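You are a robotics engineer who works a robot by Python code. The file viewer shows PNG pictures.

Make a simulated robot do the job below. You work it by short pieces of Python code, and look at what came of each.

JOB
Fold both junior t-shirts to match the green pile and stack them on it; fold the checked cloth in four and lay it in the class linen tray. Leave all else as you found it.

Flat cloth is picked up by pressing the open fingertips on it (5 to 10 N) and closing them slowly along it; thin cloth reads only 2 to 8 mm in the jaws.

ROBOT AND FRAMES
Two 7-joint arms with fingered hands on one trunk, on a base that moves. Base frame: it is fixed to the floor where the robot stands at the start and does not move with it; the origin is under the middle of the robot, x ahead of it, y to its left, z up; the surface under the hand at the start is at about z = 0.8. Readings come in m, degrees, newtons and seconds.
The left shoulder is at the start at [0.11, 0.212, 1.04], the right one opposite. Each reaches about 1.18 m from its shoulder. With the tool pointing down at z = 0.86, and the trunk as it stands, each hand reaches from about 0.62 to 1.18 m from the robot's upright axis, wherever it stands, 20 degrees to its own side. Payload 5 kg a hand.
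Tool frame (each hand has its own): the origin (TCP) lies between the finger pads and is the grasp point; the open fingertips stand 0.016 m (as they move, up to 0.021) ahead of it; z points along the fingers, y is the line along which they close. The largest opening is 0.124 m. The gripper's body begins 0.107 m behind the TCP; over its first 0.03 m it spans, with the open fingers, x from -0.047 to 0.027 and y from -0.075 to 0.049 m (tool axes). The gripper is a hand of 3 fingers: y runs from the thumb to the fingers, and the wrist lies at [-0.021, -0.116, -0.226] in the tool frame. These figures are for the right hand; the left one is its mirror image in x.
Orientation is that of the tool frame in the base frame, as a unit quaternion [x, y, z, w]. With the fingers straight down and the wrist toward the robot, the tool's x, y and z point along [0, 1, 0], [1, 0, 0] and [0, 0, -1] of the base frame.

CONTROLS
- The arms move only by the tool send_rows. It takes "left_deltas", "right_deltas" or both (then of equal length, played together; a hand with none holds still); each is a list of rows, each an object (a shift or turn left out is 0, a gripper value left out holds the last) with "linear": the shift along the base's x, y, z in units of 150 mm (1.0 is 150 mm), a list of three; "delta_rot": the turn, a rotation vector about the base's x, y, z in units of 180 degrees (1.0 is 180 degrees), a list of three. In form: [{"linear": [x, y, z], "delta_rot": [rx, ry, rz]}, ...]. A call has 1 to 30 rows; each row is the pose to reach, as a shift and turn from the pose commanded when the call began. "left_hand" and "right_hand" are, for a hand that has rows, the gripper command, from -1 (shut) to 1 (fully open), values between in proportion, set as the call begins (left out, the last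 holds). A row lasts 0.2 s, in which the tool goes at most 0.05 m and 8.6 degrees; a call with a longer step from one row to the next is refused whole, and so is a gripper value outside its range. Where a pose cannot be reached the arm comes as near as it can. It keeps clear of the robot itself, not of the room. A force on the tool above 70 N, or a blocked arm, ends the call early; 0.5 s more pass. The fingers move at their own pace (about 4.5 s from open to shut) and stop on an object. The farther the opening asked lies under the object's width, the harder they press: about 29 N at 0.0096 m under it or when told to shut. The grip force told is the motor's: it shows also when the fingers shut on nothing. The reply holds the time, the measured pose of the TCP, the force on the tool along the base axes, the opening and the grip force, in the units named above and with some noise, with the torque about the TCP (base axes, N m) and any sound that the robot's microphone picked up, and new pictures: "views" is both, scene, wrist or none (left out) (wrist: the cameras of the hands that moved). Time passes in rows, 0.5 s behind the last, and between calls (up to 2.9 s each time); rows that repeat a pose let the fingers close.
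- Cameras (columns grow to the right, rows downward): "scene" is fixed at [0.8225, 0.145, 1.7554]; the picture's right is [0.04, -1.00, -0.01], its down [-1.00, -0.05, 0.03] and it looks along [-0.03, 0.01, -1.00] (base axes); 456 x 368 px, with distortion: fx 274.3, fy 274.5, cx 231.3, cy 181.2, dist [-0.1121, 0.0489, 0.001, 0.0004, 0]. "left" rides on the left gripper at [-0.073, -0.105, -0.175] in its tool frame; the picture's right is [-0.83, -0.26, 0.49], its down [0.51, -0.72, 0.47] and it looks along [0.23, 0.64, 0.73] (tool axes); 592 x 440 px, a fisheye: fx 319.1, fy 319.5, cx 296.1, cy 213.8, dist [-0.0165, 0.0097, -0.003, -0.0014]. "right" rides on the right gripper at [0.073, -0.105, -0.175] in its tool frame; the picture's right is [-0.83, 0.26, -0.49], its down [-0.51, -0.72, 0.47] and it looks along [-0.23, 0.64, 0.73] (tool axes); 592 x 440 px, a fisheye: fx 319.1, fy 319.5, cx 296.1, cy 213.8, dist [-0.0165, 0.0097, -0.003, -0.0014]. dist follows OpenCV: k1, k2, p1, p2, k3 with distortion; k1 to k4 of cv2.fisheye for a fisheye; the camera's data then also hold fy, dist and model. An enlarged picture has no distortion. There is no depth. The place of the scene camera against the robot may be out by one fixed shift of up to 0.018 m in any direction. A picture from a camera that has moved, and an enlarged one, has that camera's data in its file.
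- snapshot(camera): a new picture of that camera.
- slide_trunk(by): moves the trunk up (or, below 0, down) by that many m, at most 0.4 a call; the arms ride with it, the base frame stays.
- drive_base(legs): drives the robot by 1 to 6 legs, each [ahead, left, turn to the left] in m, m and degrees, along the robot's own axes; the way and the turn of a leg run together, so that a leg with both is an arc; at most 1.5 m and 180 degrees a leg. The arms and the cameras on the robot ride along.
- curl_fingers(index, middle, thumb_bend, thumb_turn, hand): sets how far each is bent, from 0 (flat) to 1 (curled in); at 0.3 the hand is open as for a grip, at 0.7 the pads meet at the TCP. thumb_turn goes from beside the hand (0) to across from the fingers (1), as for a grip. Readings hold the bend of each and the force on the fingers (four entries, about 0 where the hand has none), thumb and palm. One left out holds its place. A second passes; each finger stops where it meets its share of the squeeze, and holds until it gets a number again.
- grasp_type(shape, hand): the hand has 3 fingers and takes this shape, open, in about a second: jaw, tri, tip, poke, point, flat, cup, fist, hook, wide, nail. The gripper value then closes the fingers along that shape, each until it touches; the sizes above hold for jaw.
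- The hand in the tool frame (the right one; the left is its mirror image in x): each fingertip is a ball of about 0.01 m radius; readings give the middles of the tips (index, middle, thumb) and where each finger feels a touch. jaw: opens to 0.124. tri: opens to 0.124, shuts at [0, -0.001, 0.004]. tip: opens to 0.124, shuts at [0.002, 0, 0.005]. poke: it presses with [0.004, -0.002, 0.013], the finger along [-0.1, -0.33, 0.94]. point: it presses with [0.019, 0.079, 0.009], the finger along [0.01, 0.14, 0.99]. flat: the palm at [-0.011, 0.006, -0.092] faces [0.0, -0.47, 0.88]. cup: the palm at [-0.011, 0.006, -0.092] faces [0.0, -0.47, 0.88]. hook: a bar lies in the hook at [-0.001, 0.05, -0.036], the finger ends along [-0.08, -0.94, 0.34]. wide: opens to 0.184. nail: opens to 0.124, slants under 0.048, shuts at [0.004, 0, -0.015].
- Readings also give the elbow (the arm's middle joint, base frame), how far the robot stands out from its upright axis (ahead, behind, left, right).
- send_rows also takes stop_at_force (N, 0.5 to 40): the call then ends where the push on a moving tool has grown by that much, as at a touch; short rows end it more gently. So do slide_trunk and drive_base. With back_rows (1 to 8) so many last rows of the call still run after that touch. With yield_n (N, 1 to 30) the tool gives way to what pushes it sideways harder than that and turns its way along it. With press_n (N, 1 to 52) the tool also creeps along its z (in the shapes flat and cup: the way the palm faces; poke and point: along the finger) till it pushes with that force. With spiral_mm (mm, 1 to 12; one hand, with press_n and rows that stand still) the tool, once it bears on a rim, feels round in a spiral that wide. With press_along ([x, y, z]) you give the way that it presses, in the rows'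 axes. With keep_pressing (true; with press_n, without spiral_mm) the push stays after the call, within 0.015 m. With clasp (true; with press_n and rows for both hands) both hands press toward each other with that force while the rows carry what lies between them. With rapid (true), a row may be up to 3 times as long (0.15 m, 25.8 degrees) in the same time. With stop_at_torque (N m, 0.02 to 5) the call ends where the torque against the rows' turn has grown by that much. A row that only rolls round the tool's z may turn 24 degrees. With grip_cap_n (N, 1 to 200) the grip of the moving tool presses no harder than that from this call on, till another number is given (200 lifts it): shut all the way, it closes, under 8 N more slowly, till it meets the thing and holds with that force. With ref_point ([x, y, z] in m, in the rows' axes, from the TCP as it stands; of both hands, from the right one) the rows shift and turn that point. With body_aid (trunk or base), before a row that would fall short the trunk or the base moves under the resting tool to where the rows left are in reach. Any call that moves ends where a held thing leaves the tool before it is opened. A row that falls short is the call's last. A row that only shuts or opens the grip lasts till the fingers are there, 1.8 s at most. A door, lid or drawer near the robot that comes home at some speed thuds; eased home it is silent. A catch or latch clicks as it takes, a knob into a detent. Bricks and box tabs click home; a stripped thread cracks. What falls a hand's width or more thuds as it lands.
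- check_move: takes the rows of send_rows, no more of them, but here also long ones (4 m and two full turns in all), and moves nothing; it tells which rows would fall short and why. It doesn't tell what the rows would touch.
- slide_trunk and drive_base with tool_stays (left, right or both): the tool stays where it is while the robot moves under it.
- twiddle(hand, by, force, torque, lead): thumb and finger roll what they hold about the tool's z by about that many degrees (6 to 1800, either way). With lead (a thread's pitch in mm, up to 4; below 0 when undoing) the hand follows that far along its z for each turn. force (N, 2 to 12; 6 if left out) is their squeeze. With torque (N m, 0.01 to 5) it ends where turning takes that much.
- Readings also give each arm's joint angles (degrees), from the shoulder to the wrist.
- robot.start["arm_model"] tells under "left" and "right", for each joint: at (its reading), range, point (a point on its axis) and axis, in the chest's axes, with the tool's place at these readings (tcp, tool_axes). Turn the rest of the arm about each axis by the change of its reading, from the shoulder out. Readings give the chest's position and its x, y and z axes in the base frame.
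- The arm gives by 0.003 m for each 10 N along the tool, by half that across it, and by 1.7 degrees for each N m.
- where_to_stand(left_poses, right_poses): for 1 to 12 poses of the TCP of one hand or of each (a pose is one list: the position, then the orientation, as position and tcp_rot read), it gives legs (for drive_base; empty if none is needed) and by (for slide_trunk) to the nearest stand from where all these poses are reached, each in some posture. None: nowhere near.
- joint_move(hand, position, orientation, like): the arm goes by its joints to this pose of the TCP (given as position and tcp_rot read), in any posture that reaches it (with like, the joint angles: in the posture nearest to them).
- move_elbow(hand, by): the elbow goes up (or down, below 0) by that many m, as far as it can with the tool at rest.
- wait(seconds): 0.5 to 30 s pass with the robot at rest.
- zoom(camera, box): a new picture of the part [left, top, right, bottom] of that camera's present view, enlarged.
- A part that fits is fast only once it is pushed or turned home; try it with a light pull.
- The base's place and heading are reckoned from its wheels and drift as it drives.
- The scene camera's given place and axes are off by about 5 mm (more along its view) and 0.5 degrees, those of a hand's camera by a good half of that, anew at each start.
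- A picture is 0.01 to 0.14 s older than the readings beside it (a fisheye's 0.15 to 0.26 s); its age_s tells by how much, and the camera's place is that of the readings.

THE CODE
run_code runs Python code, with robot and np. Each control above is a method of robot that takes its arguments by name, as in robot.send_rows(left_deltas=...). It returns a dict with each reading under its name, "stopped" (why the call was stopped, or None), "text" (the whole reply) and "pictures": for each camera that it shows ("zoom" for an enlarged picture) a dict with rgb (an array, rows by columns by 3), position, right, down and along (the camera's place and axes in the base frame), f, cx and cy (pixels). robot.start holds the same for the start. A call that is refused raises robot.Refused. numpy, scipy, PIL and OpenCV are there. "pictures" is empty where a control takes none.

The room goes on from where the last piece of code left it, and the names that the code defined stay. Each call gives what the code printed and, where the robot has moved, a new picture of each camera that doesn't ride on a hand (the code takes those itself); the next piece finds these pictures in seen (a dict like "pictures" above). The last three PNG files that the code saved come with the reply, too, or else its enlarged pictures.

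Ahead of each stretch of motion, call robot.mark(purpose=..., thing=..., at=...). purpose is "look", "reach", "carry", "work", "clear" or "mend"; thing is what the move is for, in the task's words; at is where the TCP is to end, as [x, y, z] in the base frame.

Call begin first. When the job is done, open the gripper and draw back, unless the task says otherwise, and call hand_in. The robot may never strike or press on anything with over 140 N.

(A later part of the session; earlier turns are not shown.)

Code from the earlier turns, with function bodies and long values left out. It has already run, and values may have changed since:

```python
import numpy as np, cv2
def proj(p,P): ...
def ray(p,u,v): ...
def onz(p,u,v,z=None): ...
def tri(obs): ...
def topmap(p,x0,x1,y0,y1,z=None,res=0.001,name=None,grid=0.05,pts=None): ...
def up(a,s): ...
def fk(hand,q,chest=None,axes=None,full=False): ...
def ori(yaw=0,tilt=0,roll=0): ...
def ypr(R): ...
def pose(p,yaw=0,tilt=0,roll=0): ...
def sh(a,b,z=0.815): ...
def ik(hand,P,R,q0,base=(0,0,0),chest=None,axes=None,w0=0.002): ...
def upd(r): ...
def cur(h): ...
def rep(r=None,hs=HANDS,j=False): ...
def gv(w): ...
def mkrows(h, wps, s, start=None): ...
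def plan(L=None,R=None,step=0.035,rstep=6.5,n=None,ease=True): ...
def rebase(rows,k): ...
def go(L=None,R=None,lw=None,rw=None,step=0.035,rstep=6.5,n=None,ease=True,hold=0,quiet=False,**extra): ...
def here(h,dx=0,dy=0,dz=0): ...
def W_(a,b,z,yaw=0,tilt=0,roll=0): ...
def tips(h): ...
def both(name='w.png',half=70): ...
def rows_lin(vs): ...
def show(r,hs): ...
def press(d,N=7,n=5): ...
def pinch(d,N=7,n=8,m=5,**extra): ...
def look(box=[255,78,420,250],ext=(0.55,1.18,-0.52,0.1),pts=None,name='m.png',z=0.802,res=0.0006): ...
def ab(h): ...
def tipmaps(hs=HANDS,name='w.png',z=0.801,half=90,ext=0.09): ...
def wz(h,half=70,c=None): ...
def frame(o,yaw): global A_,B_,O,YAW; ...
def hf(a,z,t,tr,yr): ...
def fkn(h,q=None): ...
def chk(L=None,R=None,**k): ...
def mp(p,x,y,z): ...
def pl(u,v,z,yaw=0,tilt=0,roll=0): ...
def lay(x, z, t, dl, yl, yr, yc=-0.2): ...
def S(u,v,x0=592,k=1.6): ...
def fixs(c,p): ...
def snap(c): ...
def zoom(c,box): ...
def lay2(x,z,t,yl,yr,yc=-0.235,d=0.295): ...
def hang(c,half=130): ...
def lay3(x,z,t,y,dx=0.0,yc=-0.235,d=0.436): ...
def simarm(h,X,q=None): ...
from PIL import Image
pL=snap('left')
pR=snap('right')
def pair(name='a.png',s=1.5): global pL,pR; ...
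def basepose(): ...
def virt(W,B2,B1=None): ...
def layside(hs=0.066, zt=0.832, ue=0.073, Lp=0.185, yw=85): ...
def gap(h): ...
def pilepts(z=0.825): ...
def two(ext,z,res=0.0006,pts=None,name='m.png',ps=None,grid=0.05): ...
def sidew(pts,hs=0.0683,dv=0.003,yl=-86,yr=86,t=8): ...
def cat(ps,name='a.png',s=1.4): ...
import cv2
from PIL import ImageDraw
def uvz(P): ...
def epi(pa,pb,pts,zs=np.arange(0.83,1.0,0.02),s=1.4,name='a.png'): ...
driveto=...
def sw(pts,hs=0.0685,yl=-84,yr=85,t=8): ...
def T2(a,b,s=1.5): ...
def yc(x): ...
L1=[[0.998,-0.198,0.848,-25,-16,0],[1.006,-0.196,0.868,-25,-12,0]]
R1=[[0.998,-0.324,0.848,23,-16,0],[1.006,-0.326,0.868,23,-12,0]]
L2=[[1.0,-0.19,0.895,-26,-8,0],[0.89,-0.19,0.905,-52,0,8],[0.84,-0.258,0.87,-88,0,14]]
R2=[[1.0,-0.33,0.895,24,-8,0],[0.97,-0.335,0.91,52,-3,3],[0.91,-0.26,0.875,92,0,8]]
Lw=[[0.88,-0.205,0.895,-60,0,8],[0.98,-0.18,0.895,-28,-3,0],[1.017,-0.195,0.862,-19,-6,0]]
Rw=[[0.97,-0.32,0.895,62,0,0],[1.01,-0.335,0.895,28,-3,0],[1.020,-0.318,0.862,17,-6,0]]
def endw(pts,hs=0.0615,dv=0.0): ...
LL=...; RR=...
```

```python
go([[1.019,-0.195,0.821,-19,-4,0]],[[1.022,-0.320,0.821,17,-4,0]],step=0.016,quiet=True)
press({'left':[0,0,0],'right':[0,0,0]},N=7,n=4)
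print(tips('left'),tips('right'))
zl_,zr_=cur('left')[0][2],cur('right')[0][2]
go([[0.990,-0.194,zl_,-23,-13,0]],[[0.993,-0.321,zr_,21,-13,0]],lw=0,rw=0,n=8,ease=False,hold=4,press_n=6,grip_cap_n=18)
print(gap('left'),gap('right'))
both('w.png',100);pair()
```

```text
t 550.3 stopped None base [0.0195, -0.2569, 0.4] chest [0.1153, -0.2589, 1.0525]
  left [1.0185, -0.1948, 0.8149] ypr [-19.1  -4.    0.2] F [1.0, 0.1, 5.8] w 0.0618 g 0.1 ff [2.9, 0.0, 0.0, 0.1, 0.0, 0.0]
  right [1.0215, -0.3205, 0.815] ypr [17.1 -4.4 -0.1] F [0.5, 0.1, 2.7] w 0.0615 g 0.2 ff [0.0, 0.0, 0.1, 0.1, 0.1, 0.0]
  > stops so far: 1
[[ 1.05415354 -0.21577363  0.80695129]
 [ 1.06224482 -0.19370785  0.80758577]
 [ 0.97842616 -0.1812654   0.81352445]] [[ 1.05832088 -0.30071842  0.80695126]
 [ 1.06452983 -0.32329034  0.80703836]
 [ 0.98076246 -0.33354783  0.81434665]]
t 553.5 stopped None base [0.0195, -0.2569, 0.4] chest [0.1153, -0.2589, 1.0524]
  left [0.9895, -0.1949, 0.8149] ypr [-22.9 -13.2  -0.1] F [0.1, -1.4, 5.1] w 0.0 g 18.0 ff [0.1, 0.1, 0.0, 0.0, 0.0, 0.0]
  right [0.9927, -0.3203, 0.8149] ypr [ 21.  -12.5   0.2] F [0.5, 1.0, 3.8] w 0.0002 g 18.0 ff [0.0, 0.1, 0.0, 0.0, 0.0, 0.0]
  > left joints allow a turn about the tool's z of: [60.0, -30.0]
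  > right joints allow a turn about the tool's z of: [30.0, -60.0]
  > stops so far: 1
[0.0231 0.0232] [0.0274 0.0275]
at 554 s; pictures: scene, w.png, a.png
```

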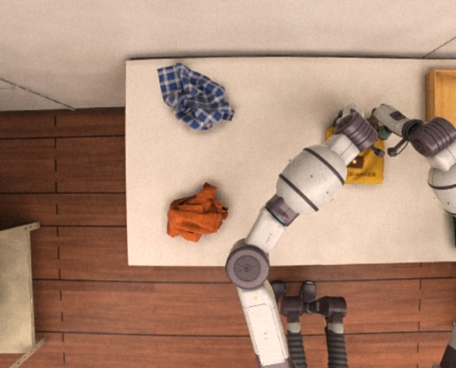

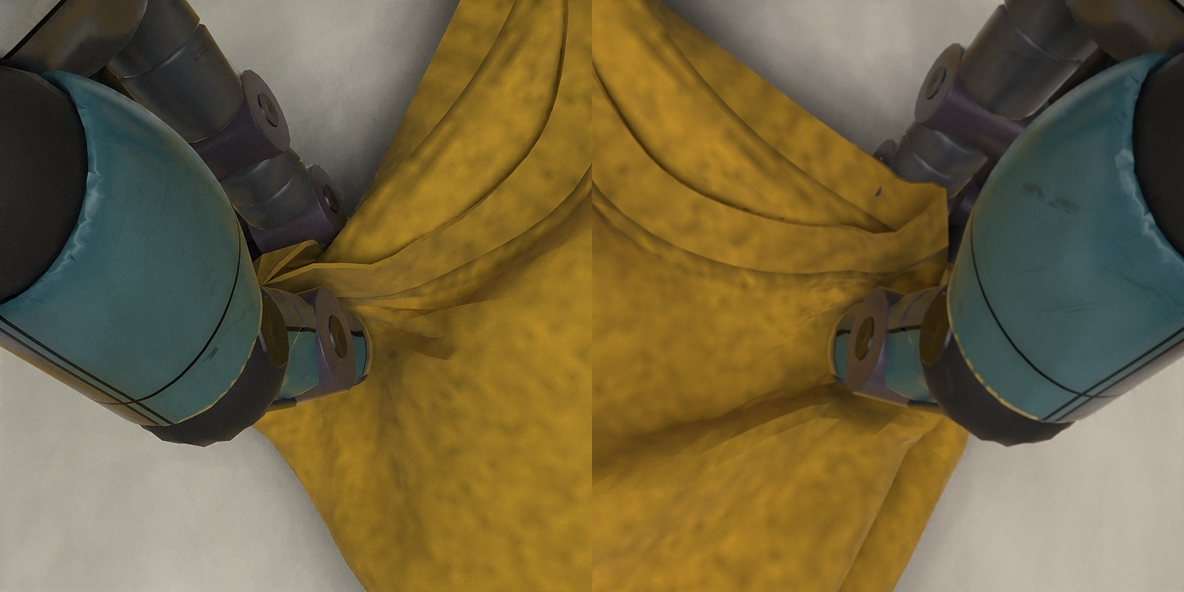

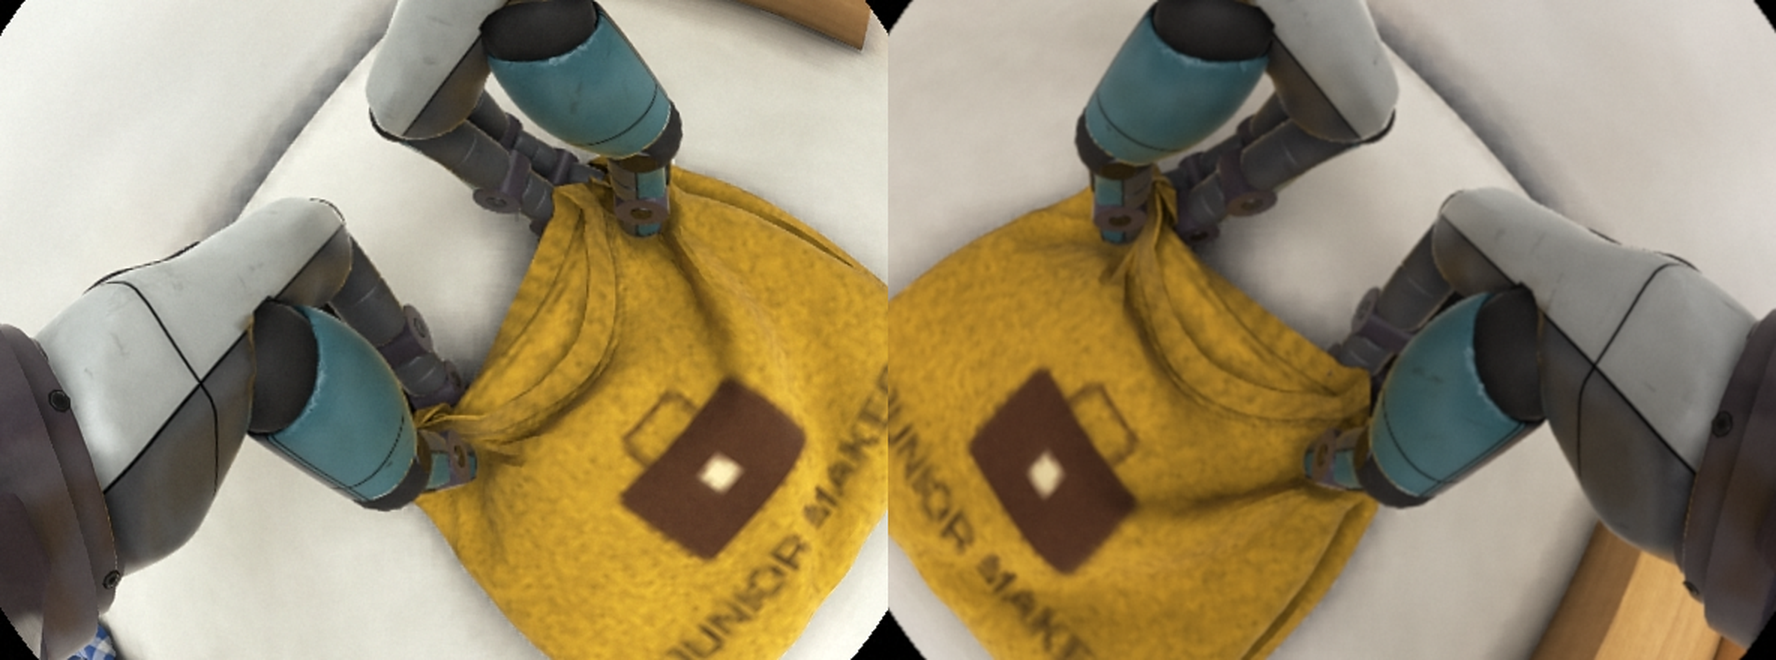

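```python
robot.mark(purpose='carry',thing='yellow junior t-shirt',at=[0.785,-0.72,0.85])
A=[(0.982,0.865,-6,22),(0.935,0.955,6,20),(0.87,1.025,16,19),(0.83,1.075,20,19)]
Lw=[[x-0.0016,-0.1947,z,-y-1,t,0] for x,z,t,y in A];Rw=[[x+0.0016,-0.3203,z,y-1,t,0] for x,z,t,y in A]
if chk(Lw,Rw,step=0.025):
    go(Lw,Rw,step=0.025)
    print(gap('left'),gap('right'))
    pair()
    cat([zoom('scene',[310,110,456,230])],'m.png',1.6)
```

```text
left lowest elbow [0.582 0.115 1.032] last [0.484 0.27  1.107] q [138.  45. -75. 112.  62. -69.  51.] lowest wrist 1.068 err 0.000
right lowest elbow [ 0.583 -0.631  1.022] last [ 0.494 -0.78   1.096] q [135.  44. -72. 112.  59. -73.  52.] lowest wrist 1.067 err 0.000
15 rows: every row is in reach
t 557.9 stopped None base [0.0195, -0.2569, 0.4] chest [0.1163, -0.2589, 1.052]
  left [0.8274, -0.194, 1.073] ypr [-19.8  20.    0. ] F [0.6, -0.5, -0.5] w 0.0 g 18.3 ff [0.0, 0.0, 0.1, 0.1, 0.0, 0.0]
  right [0.8317, -0.3209, 1.0721] ypr [18.  19.7 -0.1] F [-0.3, 0.4, -0.4] w 0.0 g 18.3 ff [0.0, 0.1, 0.0, 0.0, 0.0, 0.1]
  > left joints allow a turn about the tool's z of: [210.0, -130.0]
  > right joints allow a turn about the tool's z of: [130.0, -210.0]
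  > stops so far: 1
[0.0208 0.0168] [0.025  0.0226]
at 558 s; pictures: scene, a.png, m.png
```

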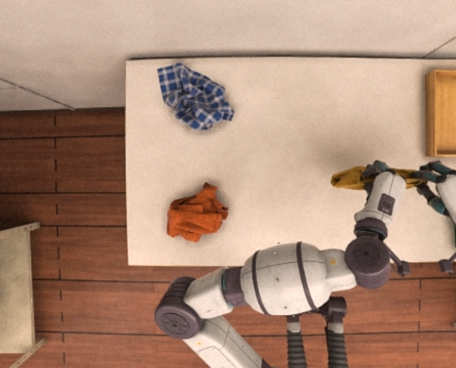

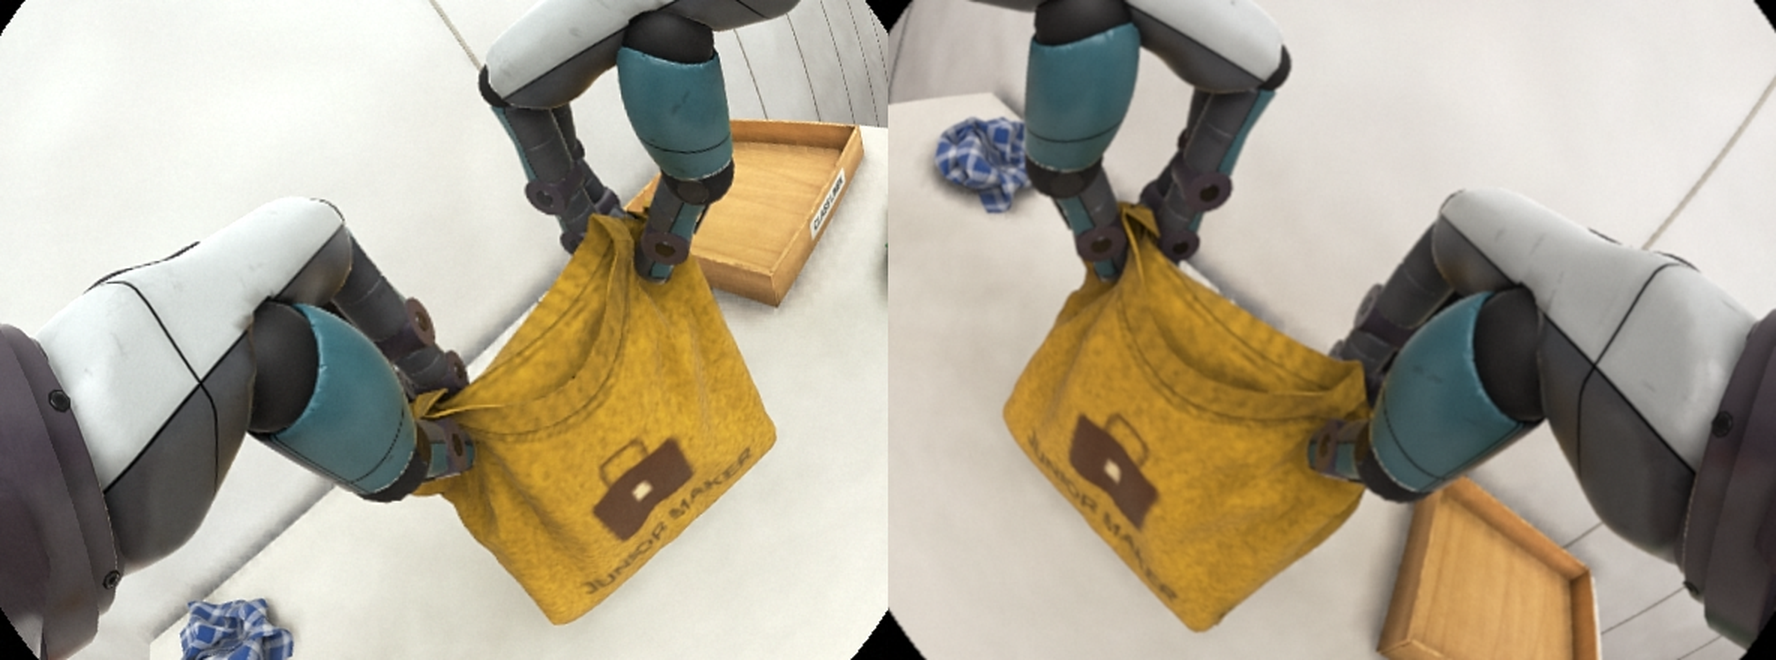

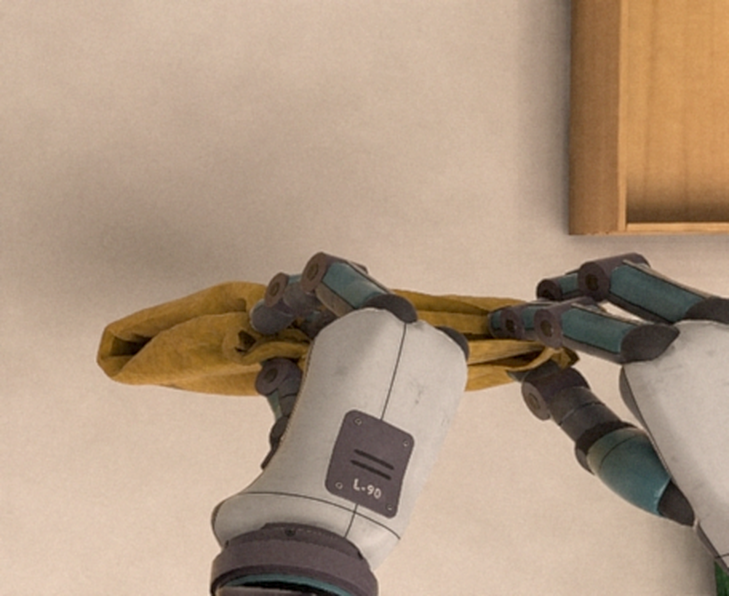

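```python
print(T2((556,622),(1004,410)),T2((775,437),(1202,630)))
driveto(-0.13,-0.58)
print(gap('left'),gap('right'))
pair()
two((0.52,0.98,-0.95,-0.52),0.825,pts=pilepts())
```

```text
(array([ 0.798, -0.155,  0.906]), np.float64(2.0)) (array([ 0.792, -0.356,  0.879]), np.float64(2.3))
t 562.0 stopped None base [-0.1296, -0.5773, 0.2] chest [-0.0302, -0.5782, 1.0519]
  left [0.681, -0.5129, 1.0725] ypr [-19.9  19.9  -0.1] F [0.4, -0.3, -0.7] w 0.0 g 17.2 ff [0.0, 0.0, 0.1, 0.1, 0.0, 0.0]
  right [0.6849, -0.6399, 1.0716] ypr [18.  19.6 -0.1] F [-0.4, 0.5, -0.3] w 0.0 g 17.9 ff [0.0, 0.0, 0.0, 0.0, 0.0, 0.0]
  > stops so far: 1
[0.86, 0.3, 0.61, 0.61]
[0.0208 0.0168] [0.025  0.0226]
at 563 s; pictures: scene, a.png, m.png
```

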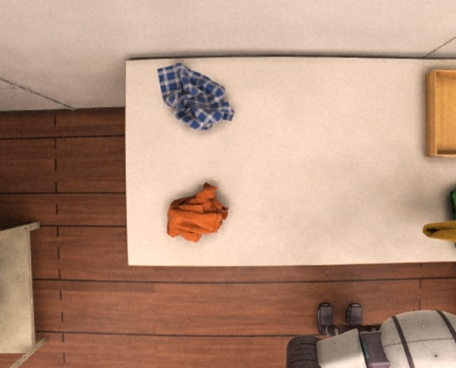

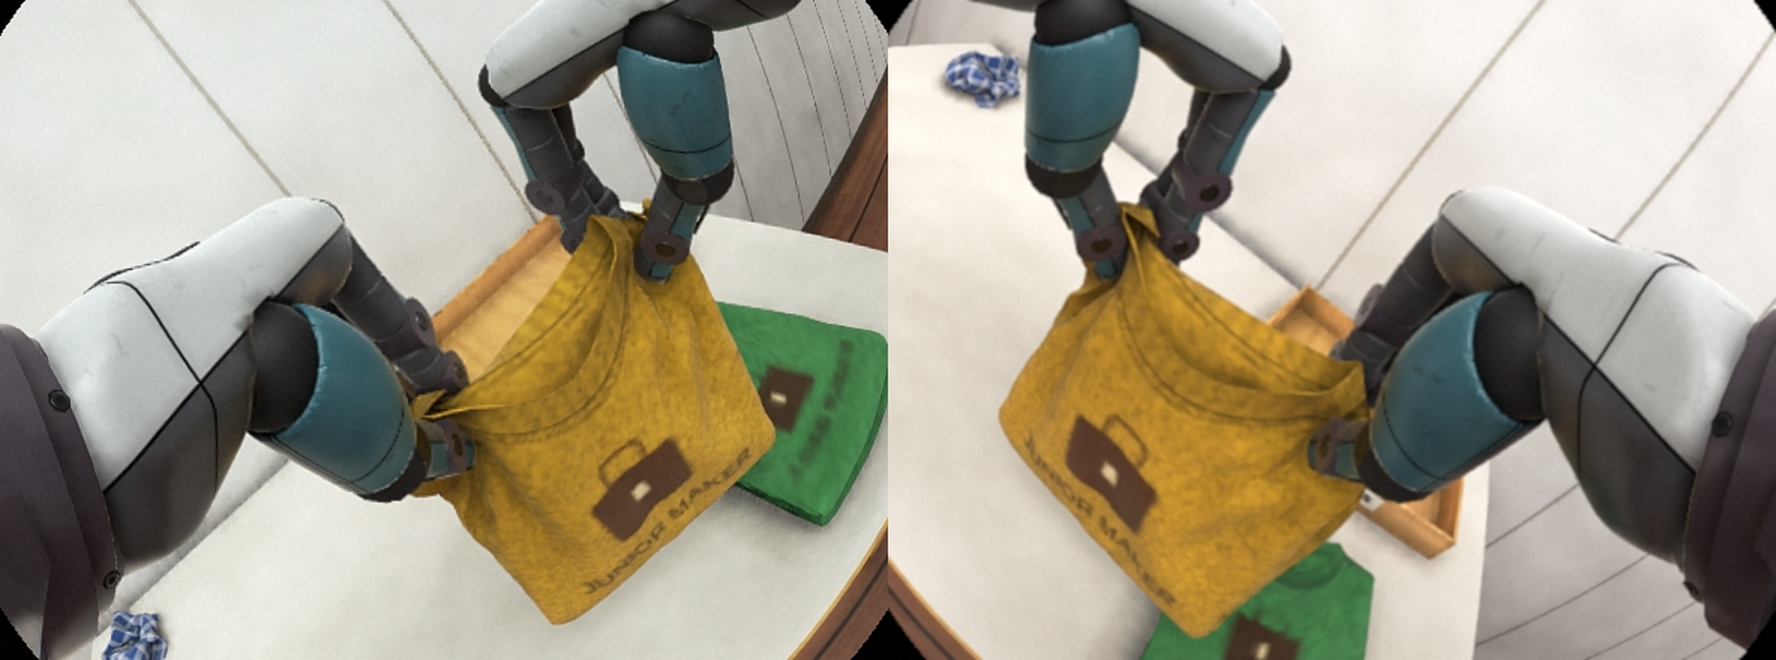

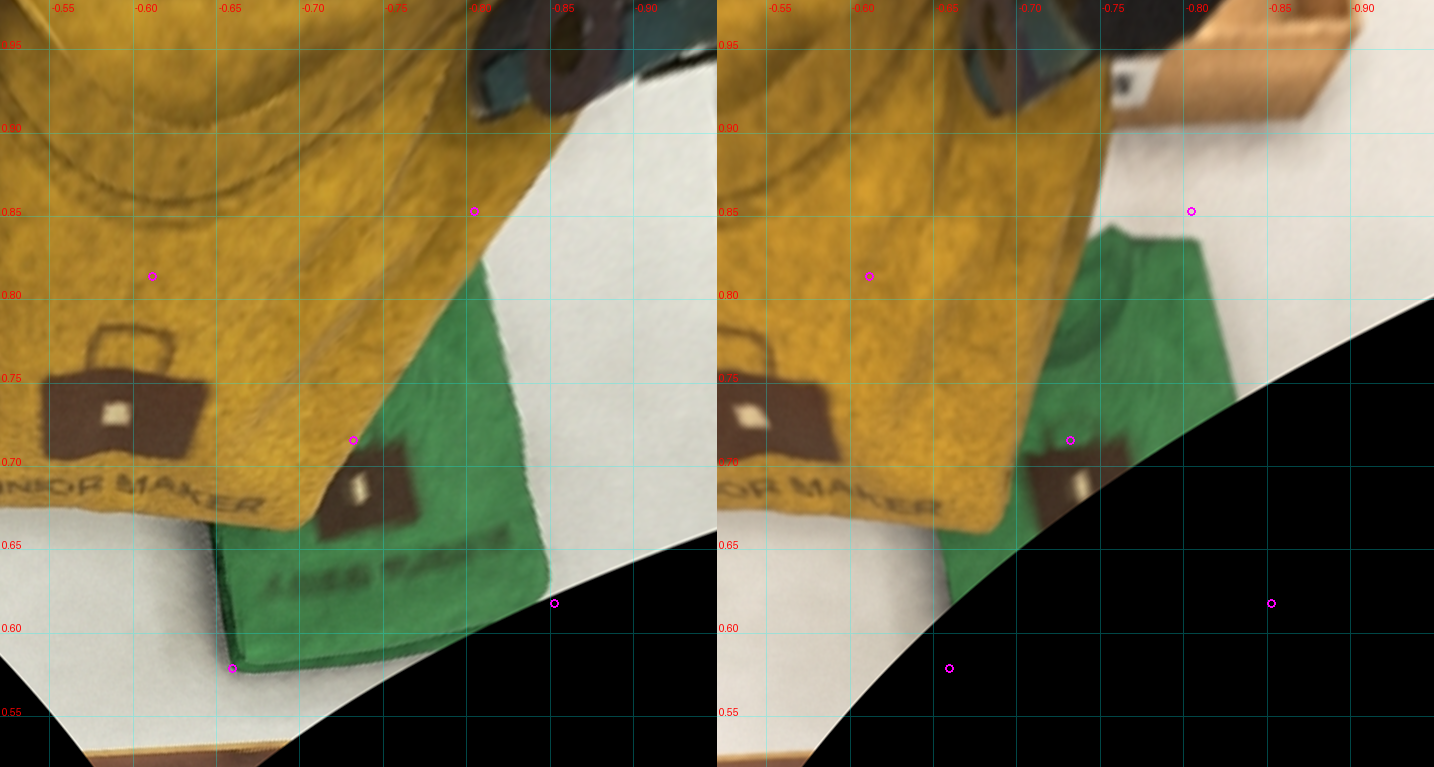

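```python
PC=np.array([0.716,-0.736])
zl=zoom('left',[300,190,540,430]);zr=zoom('right',[60,190,300,430])
def frontmap(p,o,yaw,lean,ext=(-0.14,0.14,-0.24,0.03),res=0.0004):
    # plane through o, horizontal axis = right (-b), vertical axis leaning
    c,s=np.cos(np.radians(yaw)),np.sin(np.radians(yaw));rt=np.array([s,-c,0]);upv=np.array([c*np.sin(np.radians(lean)),s*np.sin(np.radians(lean)),np.cos(np.radians(lean))])
    U,V=np.meshgrid(np.arange(ext[0],ext[1],res),np.arange(ext[3],ext[2],-res))
    P=o+U[...,None]*rt+V[...,None]*upv;q=np.array(proj(p,P.reshape(-1,3))).reshape(*U.shape,2).astype(np.float32)
    im=cv2.remap(p['rgb'],q[...,0],q[...,1],cv2.INTER_CUBIC);I=Image.fromarray(im);d=ImageDraw.Draw(I)
    for v in np.arange(np.ceil(ext[2]/0.05)*0.05,ext[3],0.05): y=(ext[3]-v)/res;d.line([0,y,I.width,y],fill=(0,255,200));d.text((2,y),'%.2f'%v,fill='red')
    for u in np.arange(np.ceil(ext[0]/0.05)*0.05,ext[1],0.05): x=(u-ext[0])/res;d.line([x,0,x,I.height],fill=(0,255,200));d.text((x,2),'%.2f'%u,fill='red')
    return np.array(I)
o=(cur('left')[0]+cur('right')[0])/2-[0.008,0,0]
Image.fromarray(np.hstack([frontmap(p,o,1.8,10) for p in (pL,pR)])).save('m.png')
```

```text
at 564 s; pictures: m.png
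```

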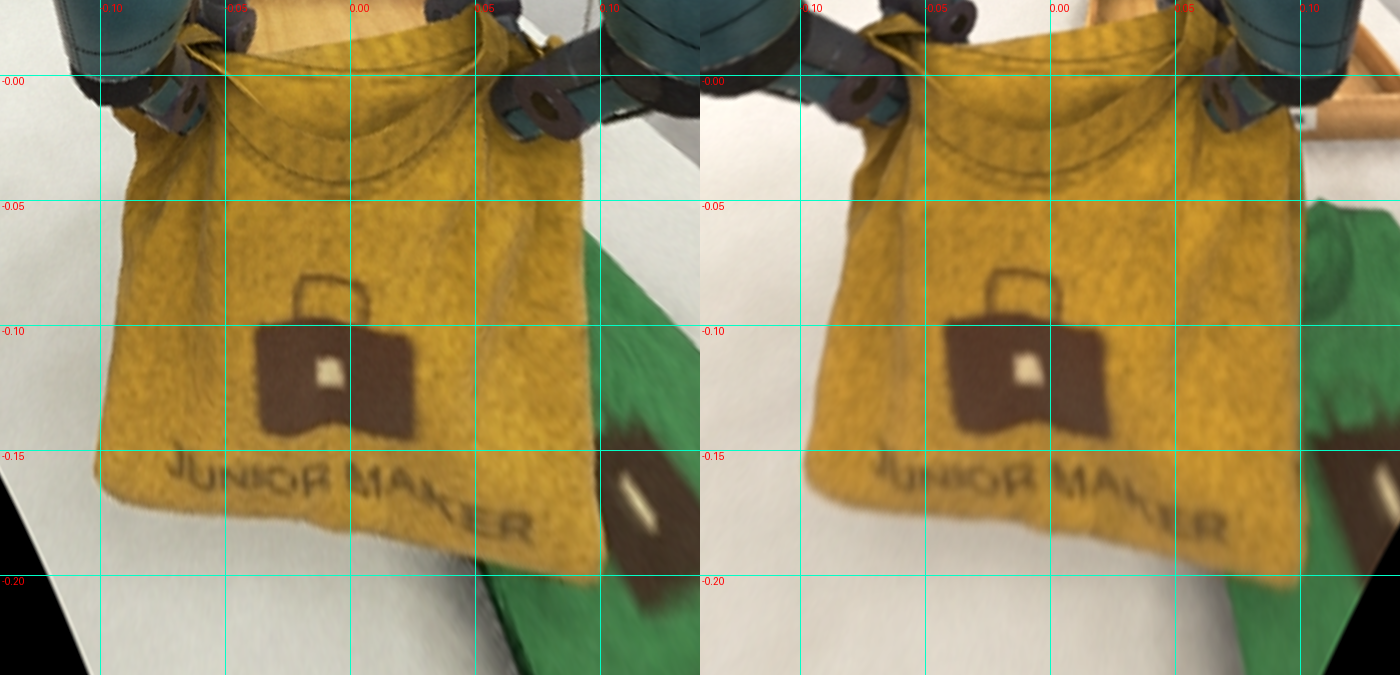

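```python
def endw(pts,hs=0.0635,dv=-0.001): return [pl(u,hs+dv,z-dz,-y,t,0) for u,z,y,t,dz in pts],[pl(u,-hs+dv,z+dz,y,t,0) for u,z,y,t,dz in pts]
Lw,Rw=endw([(-0.07,1.065,19,20,0.005),(-0.07,1.022,19,20,0.008)])
if chk(Lw,Rw,step=0.025):
    go(Lw,Rw,step=0.025)
    print(gap('left'),gap('right'))
    pair()
    two((0.52,0.90,-0.92,-0.56),0.835,pts=pilepts(),res=0.0005)
```

```text
left lowest elbow [ 0.348 -0.06   1.108] last [ 0.429 -0.206  1.122] q [138.  24. -82. 114.  47. -89.  81.] lowest wrist 1.186 err 0.000
right lowest elbow [ 0.21  -1.214  1.05 ] last [ 0.21  -1.214  1.05 ] q [128.  66. -68. 113.  80. -55.  21.] lowest wrist 1.202 err 0.000
11 rows: every row is in reach
t 567.0 stopped None base [-0.1298, -0.5776, 0.2] chest [-0.032, -0.5791, 1.0562]
  left [0.6353, -0.6895, 1.0139] ypr [-7.7 19.9  0. ] F [0.4, -0.5, -0.3] w 0.0 g 18.0 ff [0.0, 0.0, 0.1, 0.0, 0.0, 0.0]
  right [0.6597, -0.8142, 1.0302] ypr [30.3 20.   0.1] F [-0.4, 0.6, -0.7] w 0.0 g 17.7 ff [0.0, 0.0, 0.0, 0.1, 0.1, 0.1]
  > left joints allow a turn about the tool's z of: [240.0, -100.0]
  > right joints allow a turn about the tool's z of: [150.0, -190.0]
  > stops so far: 1
[0.0195 0.0166] [0.0239 0.0215]
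at 568 s; pictures: scene, a.png, m.png
```

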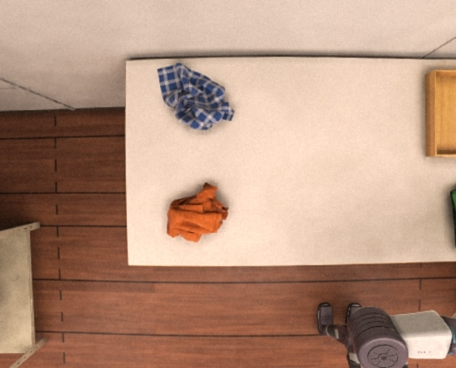

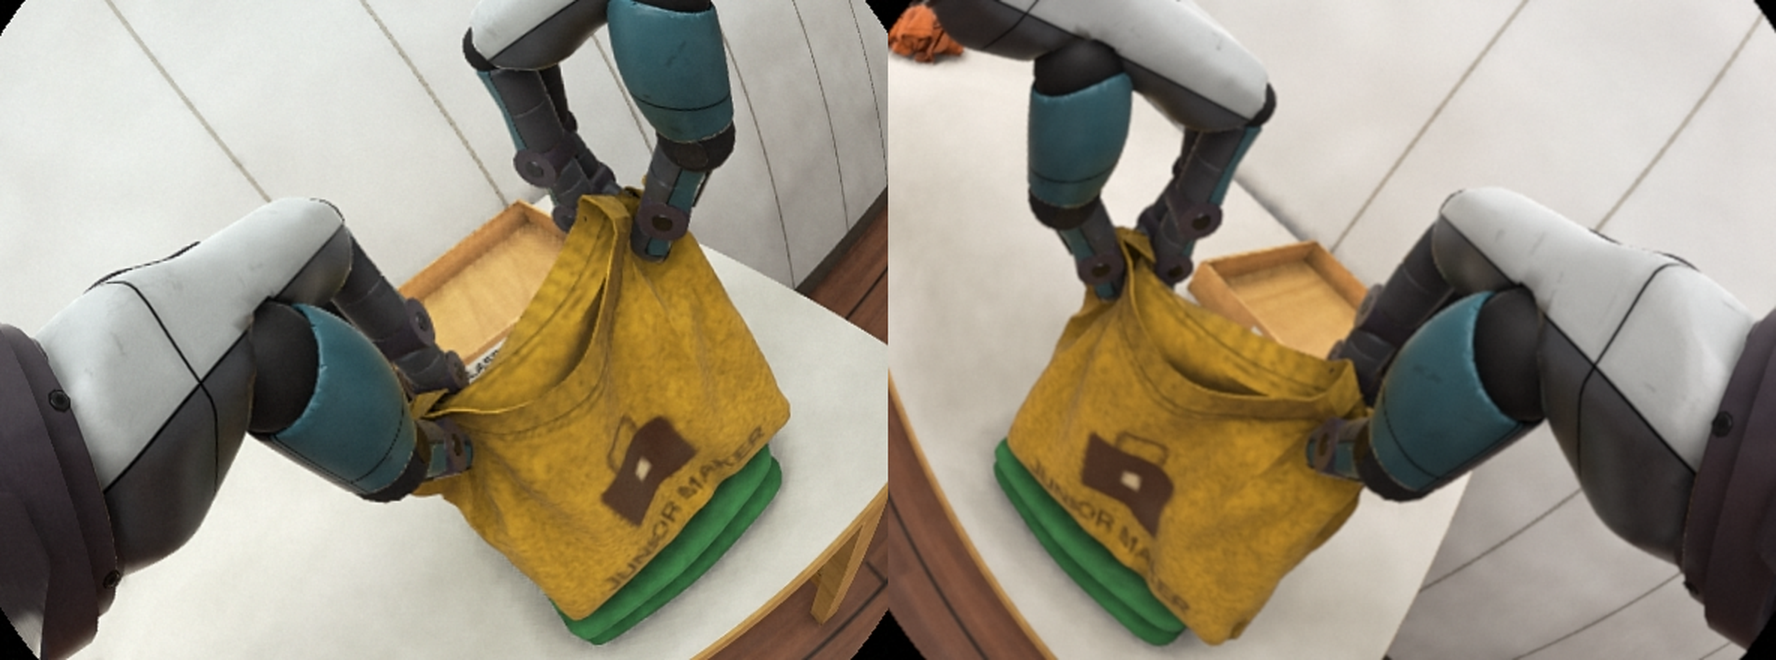

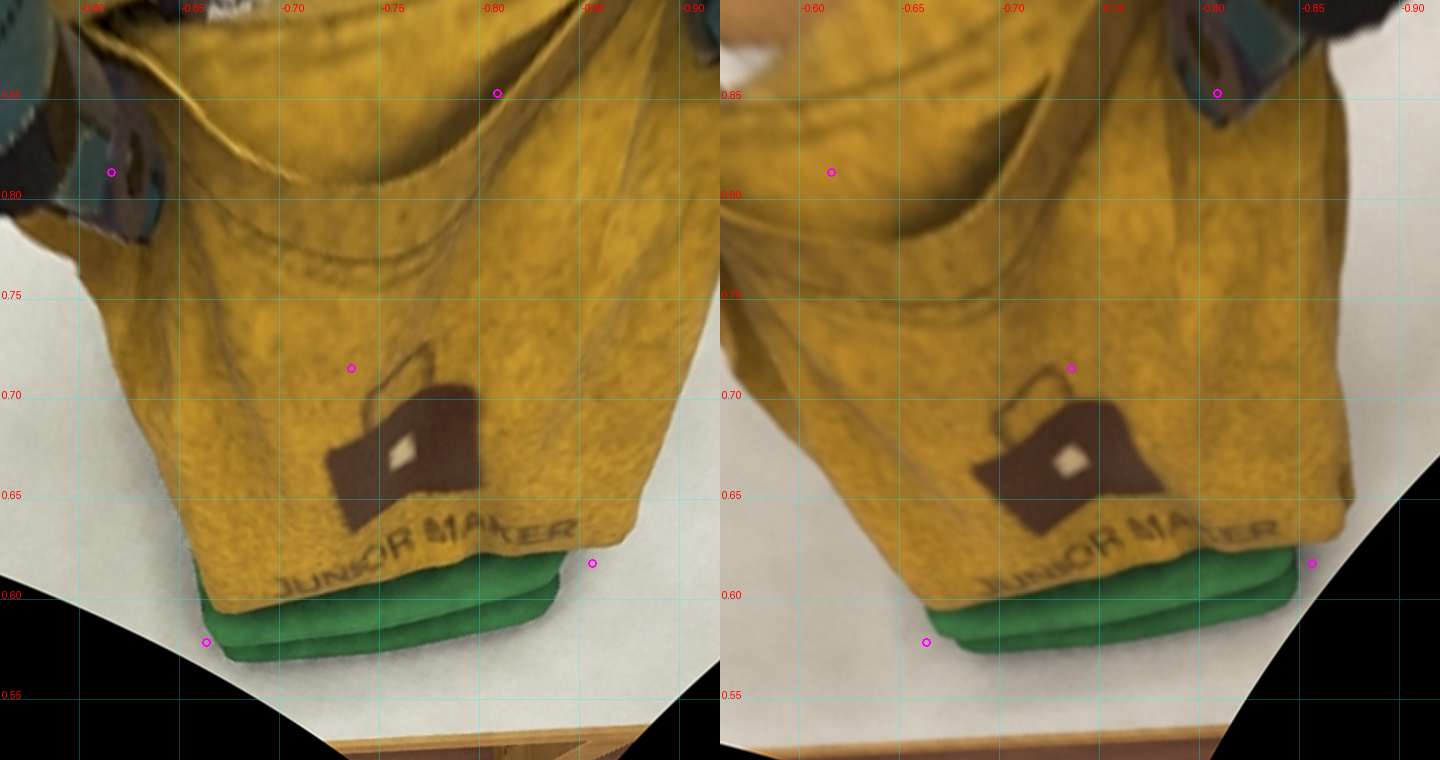

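```python
L0,R0=endw([(-0.072,1.037,19,20,0.007)],dv=0.004)
L1,R1=endw([(-0.072,1.032,19,20,0.006),(-0.068,1.012,19,19,0.005)],dv=0.010)
L2,R2=endw([(-0.035,0.988,20,14,0.003),(0.012,0.95,21,6,0.0)],dv=0.007)
L3,R3=endw([(0.047,0.903,23,-4,0),(0.064,0.852,25,-14,0)],dv=0.002)
Lw=L0+L1+L2+L3;Rw=R0+R1+R2+R3
if chk(Lw,Rw,step=0.02):
    go(Lw,Rw,step=0.02)
    print(gap('left'),gap('right'))
    pair()
    two((0.54,0.90,-0.92,-0.56),0.835,pts=pilepts(),res=0.0005)
```

```text
left lowest elbow [ 0.453 -0.27   1.05 ] last [ 0.453 -0.27   1.05 ] q [129.  16. -83.  74.  72. -80.  45.] lowest wrist 1.099 err 0.000
right lowest elbow [ 0.381 -1.061  1.039] last [ 0.381 -1.061  1.039] q [127.  39. -80.  74.  87. -75.  -1.] lowest wrist 1.099 err 0.000
16 rows: every row is in reach
t 571.4 stopped None base [-0.1298, -0.5776, 0.2] chest [-0.0344, -0.5786, 1.0568]
  left [0.7643, -0.6597, 0.8604] ypr [-13.6 -13.5  -0.2] F [-1.5, -0.9, 14.4] w 0.0 g 18.1 ff [0.1, 0.0, 0.0, 0.1, 0.1, 0.1]
  right [0.7903, -0.783, 0.8584] ypr [ 36.6 -13.7   0.1] F [0.0, 0.5, 8.7] w 0.0 g 17.8 ff [0.0, 0.0, 0.0, 0.0, 0.0, 0.0]
  > left joints allow a turn about the tool's z of: [100.0, -30.0]
  > right joints allow a turn about the tool's z of: [30.0, -70.0]
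  > stops so far: 1
[0.0187 0.0166] [0.0238 0.022 ]
at 572 s; pictures: scene, a.png, m.png
```

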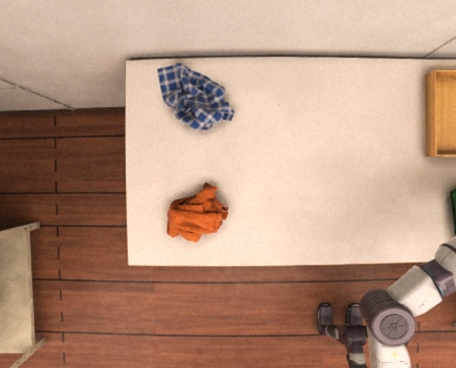

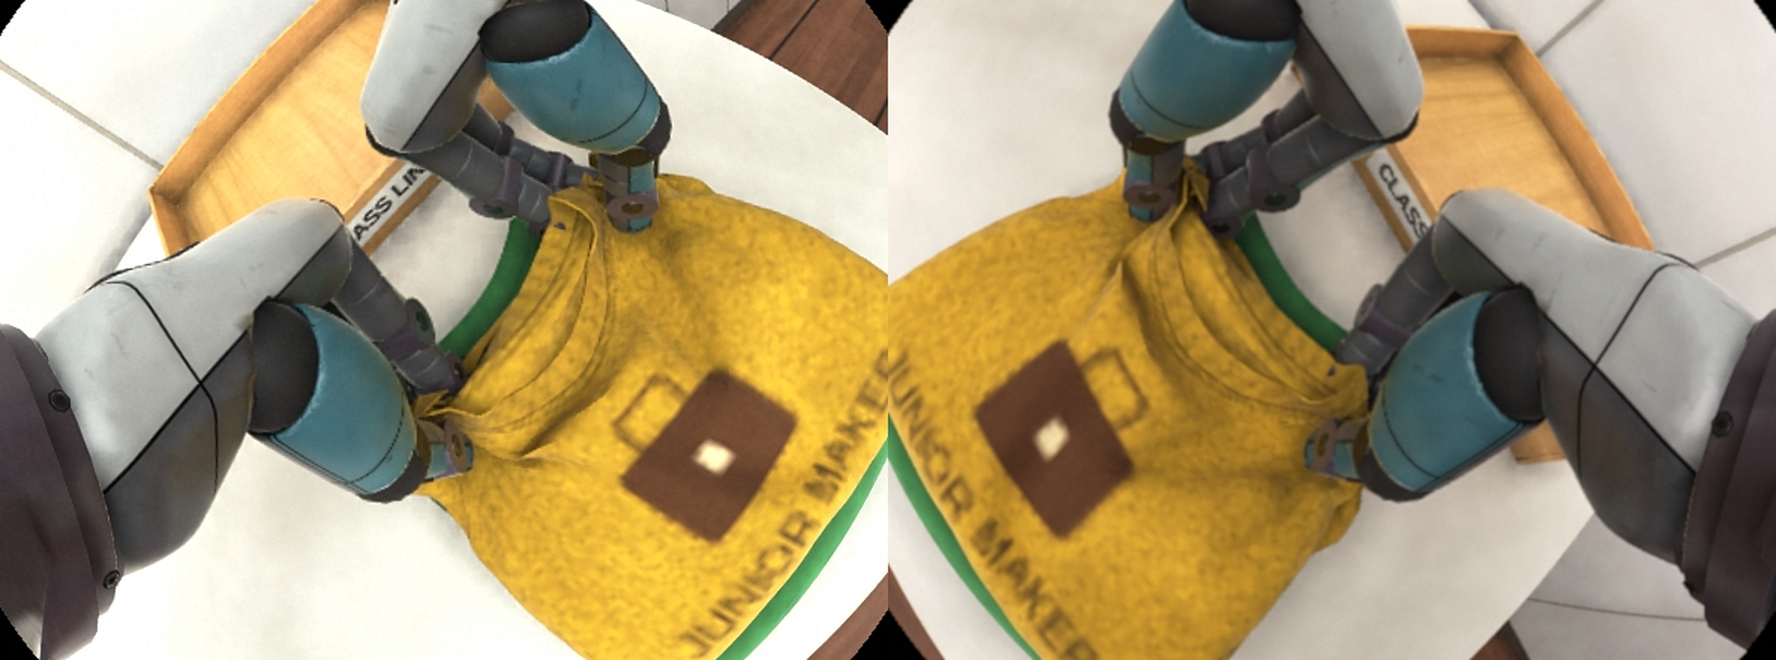

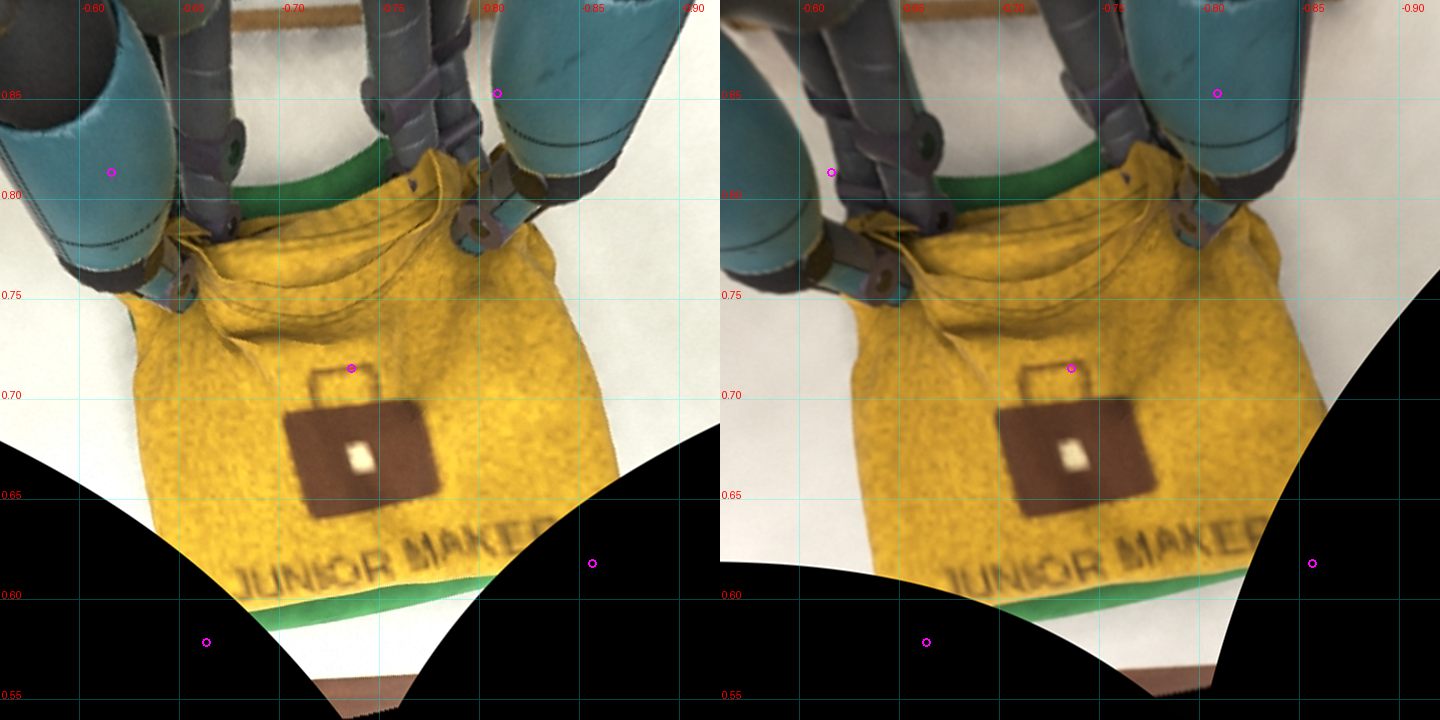

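```python
robot.mark(purpose='clear',thing='yellow junior t-shirt',at=list(pl(0.125,0,0.92)[:3]))
L0,R0=endw([(0.066,0.868,25,-14,0)],dv=0.002)
L1,R1=endw([(0.082,0.868,25,-12,0),(0.10,0.870,24,-8,0),(0.125,0.873,23,-2,0),(0.132,0.93,22,0,0)],dv=0.002)
if chk(L0+L1,R0+R1,step=0.015):
    go(L0,R0,n=2,quiet=True)
    go(L1,R1,lw=0.03,rw=0.03,n=14)
    pair()
    two((0.54,0.90,-0.92,-0.56),0.855,pts=pilepts(),res=0.0005)
```

```text
left lowest elbow [ 0.449 -0.261  1.051] last [ 0.448 -0.264  1.079] q [132.  17. -82.  72.  64. -74.  47.] lowest wrist 1.102 err 0.000
right lowest elbow [ 0.385 -1.05   1.03 ] last [ 0.388 -1.046  1.054] q [128.  36. -75.  68.  86. -67.  -2.] lowest wrist 1.103 err 0.000
11 rows: every row is in reach
t 575.8 stopped None base [-0.1297, -0.5776, 0.2] chest [-0.0319, -0.5788, 1.0562]
  left [0.833, -0.644, 0.928] ypr [-10.6  -0.1   0.2] F [0.3, -0.1, -0.3] w 0.0298 g 0.1 ff [0.1, 0.0, 0.0, 0.0, 0.1, 0.0]
  right [0.8582, -0.7704, 0.9286] ypr [33.5 -0.1  0.1] F [0.1, -0.1, -0.1] w 0.0299 g 0.1 ff [0.0, 0.0, 0.1, 0.1, 0.0, 0.1]
  > left joints allow a turn about the tool's z of: [90.0, -100.0]
  > right joints allow a turn about the tool's z of: [70.0, -60.0]
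  > stops so far: 1
at 576 s; pictures: scene, a.png, m.png
```

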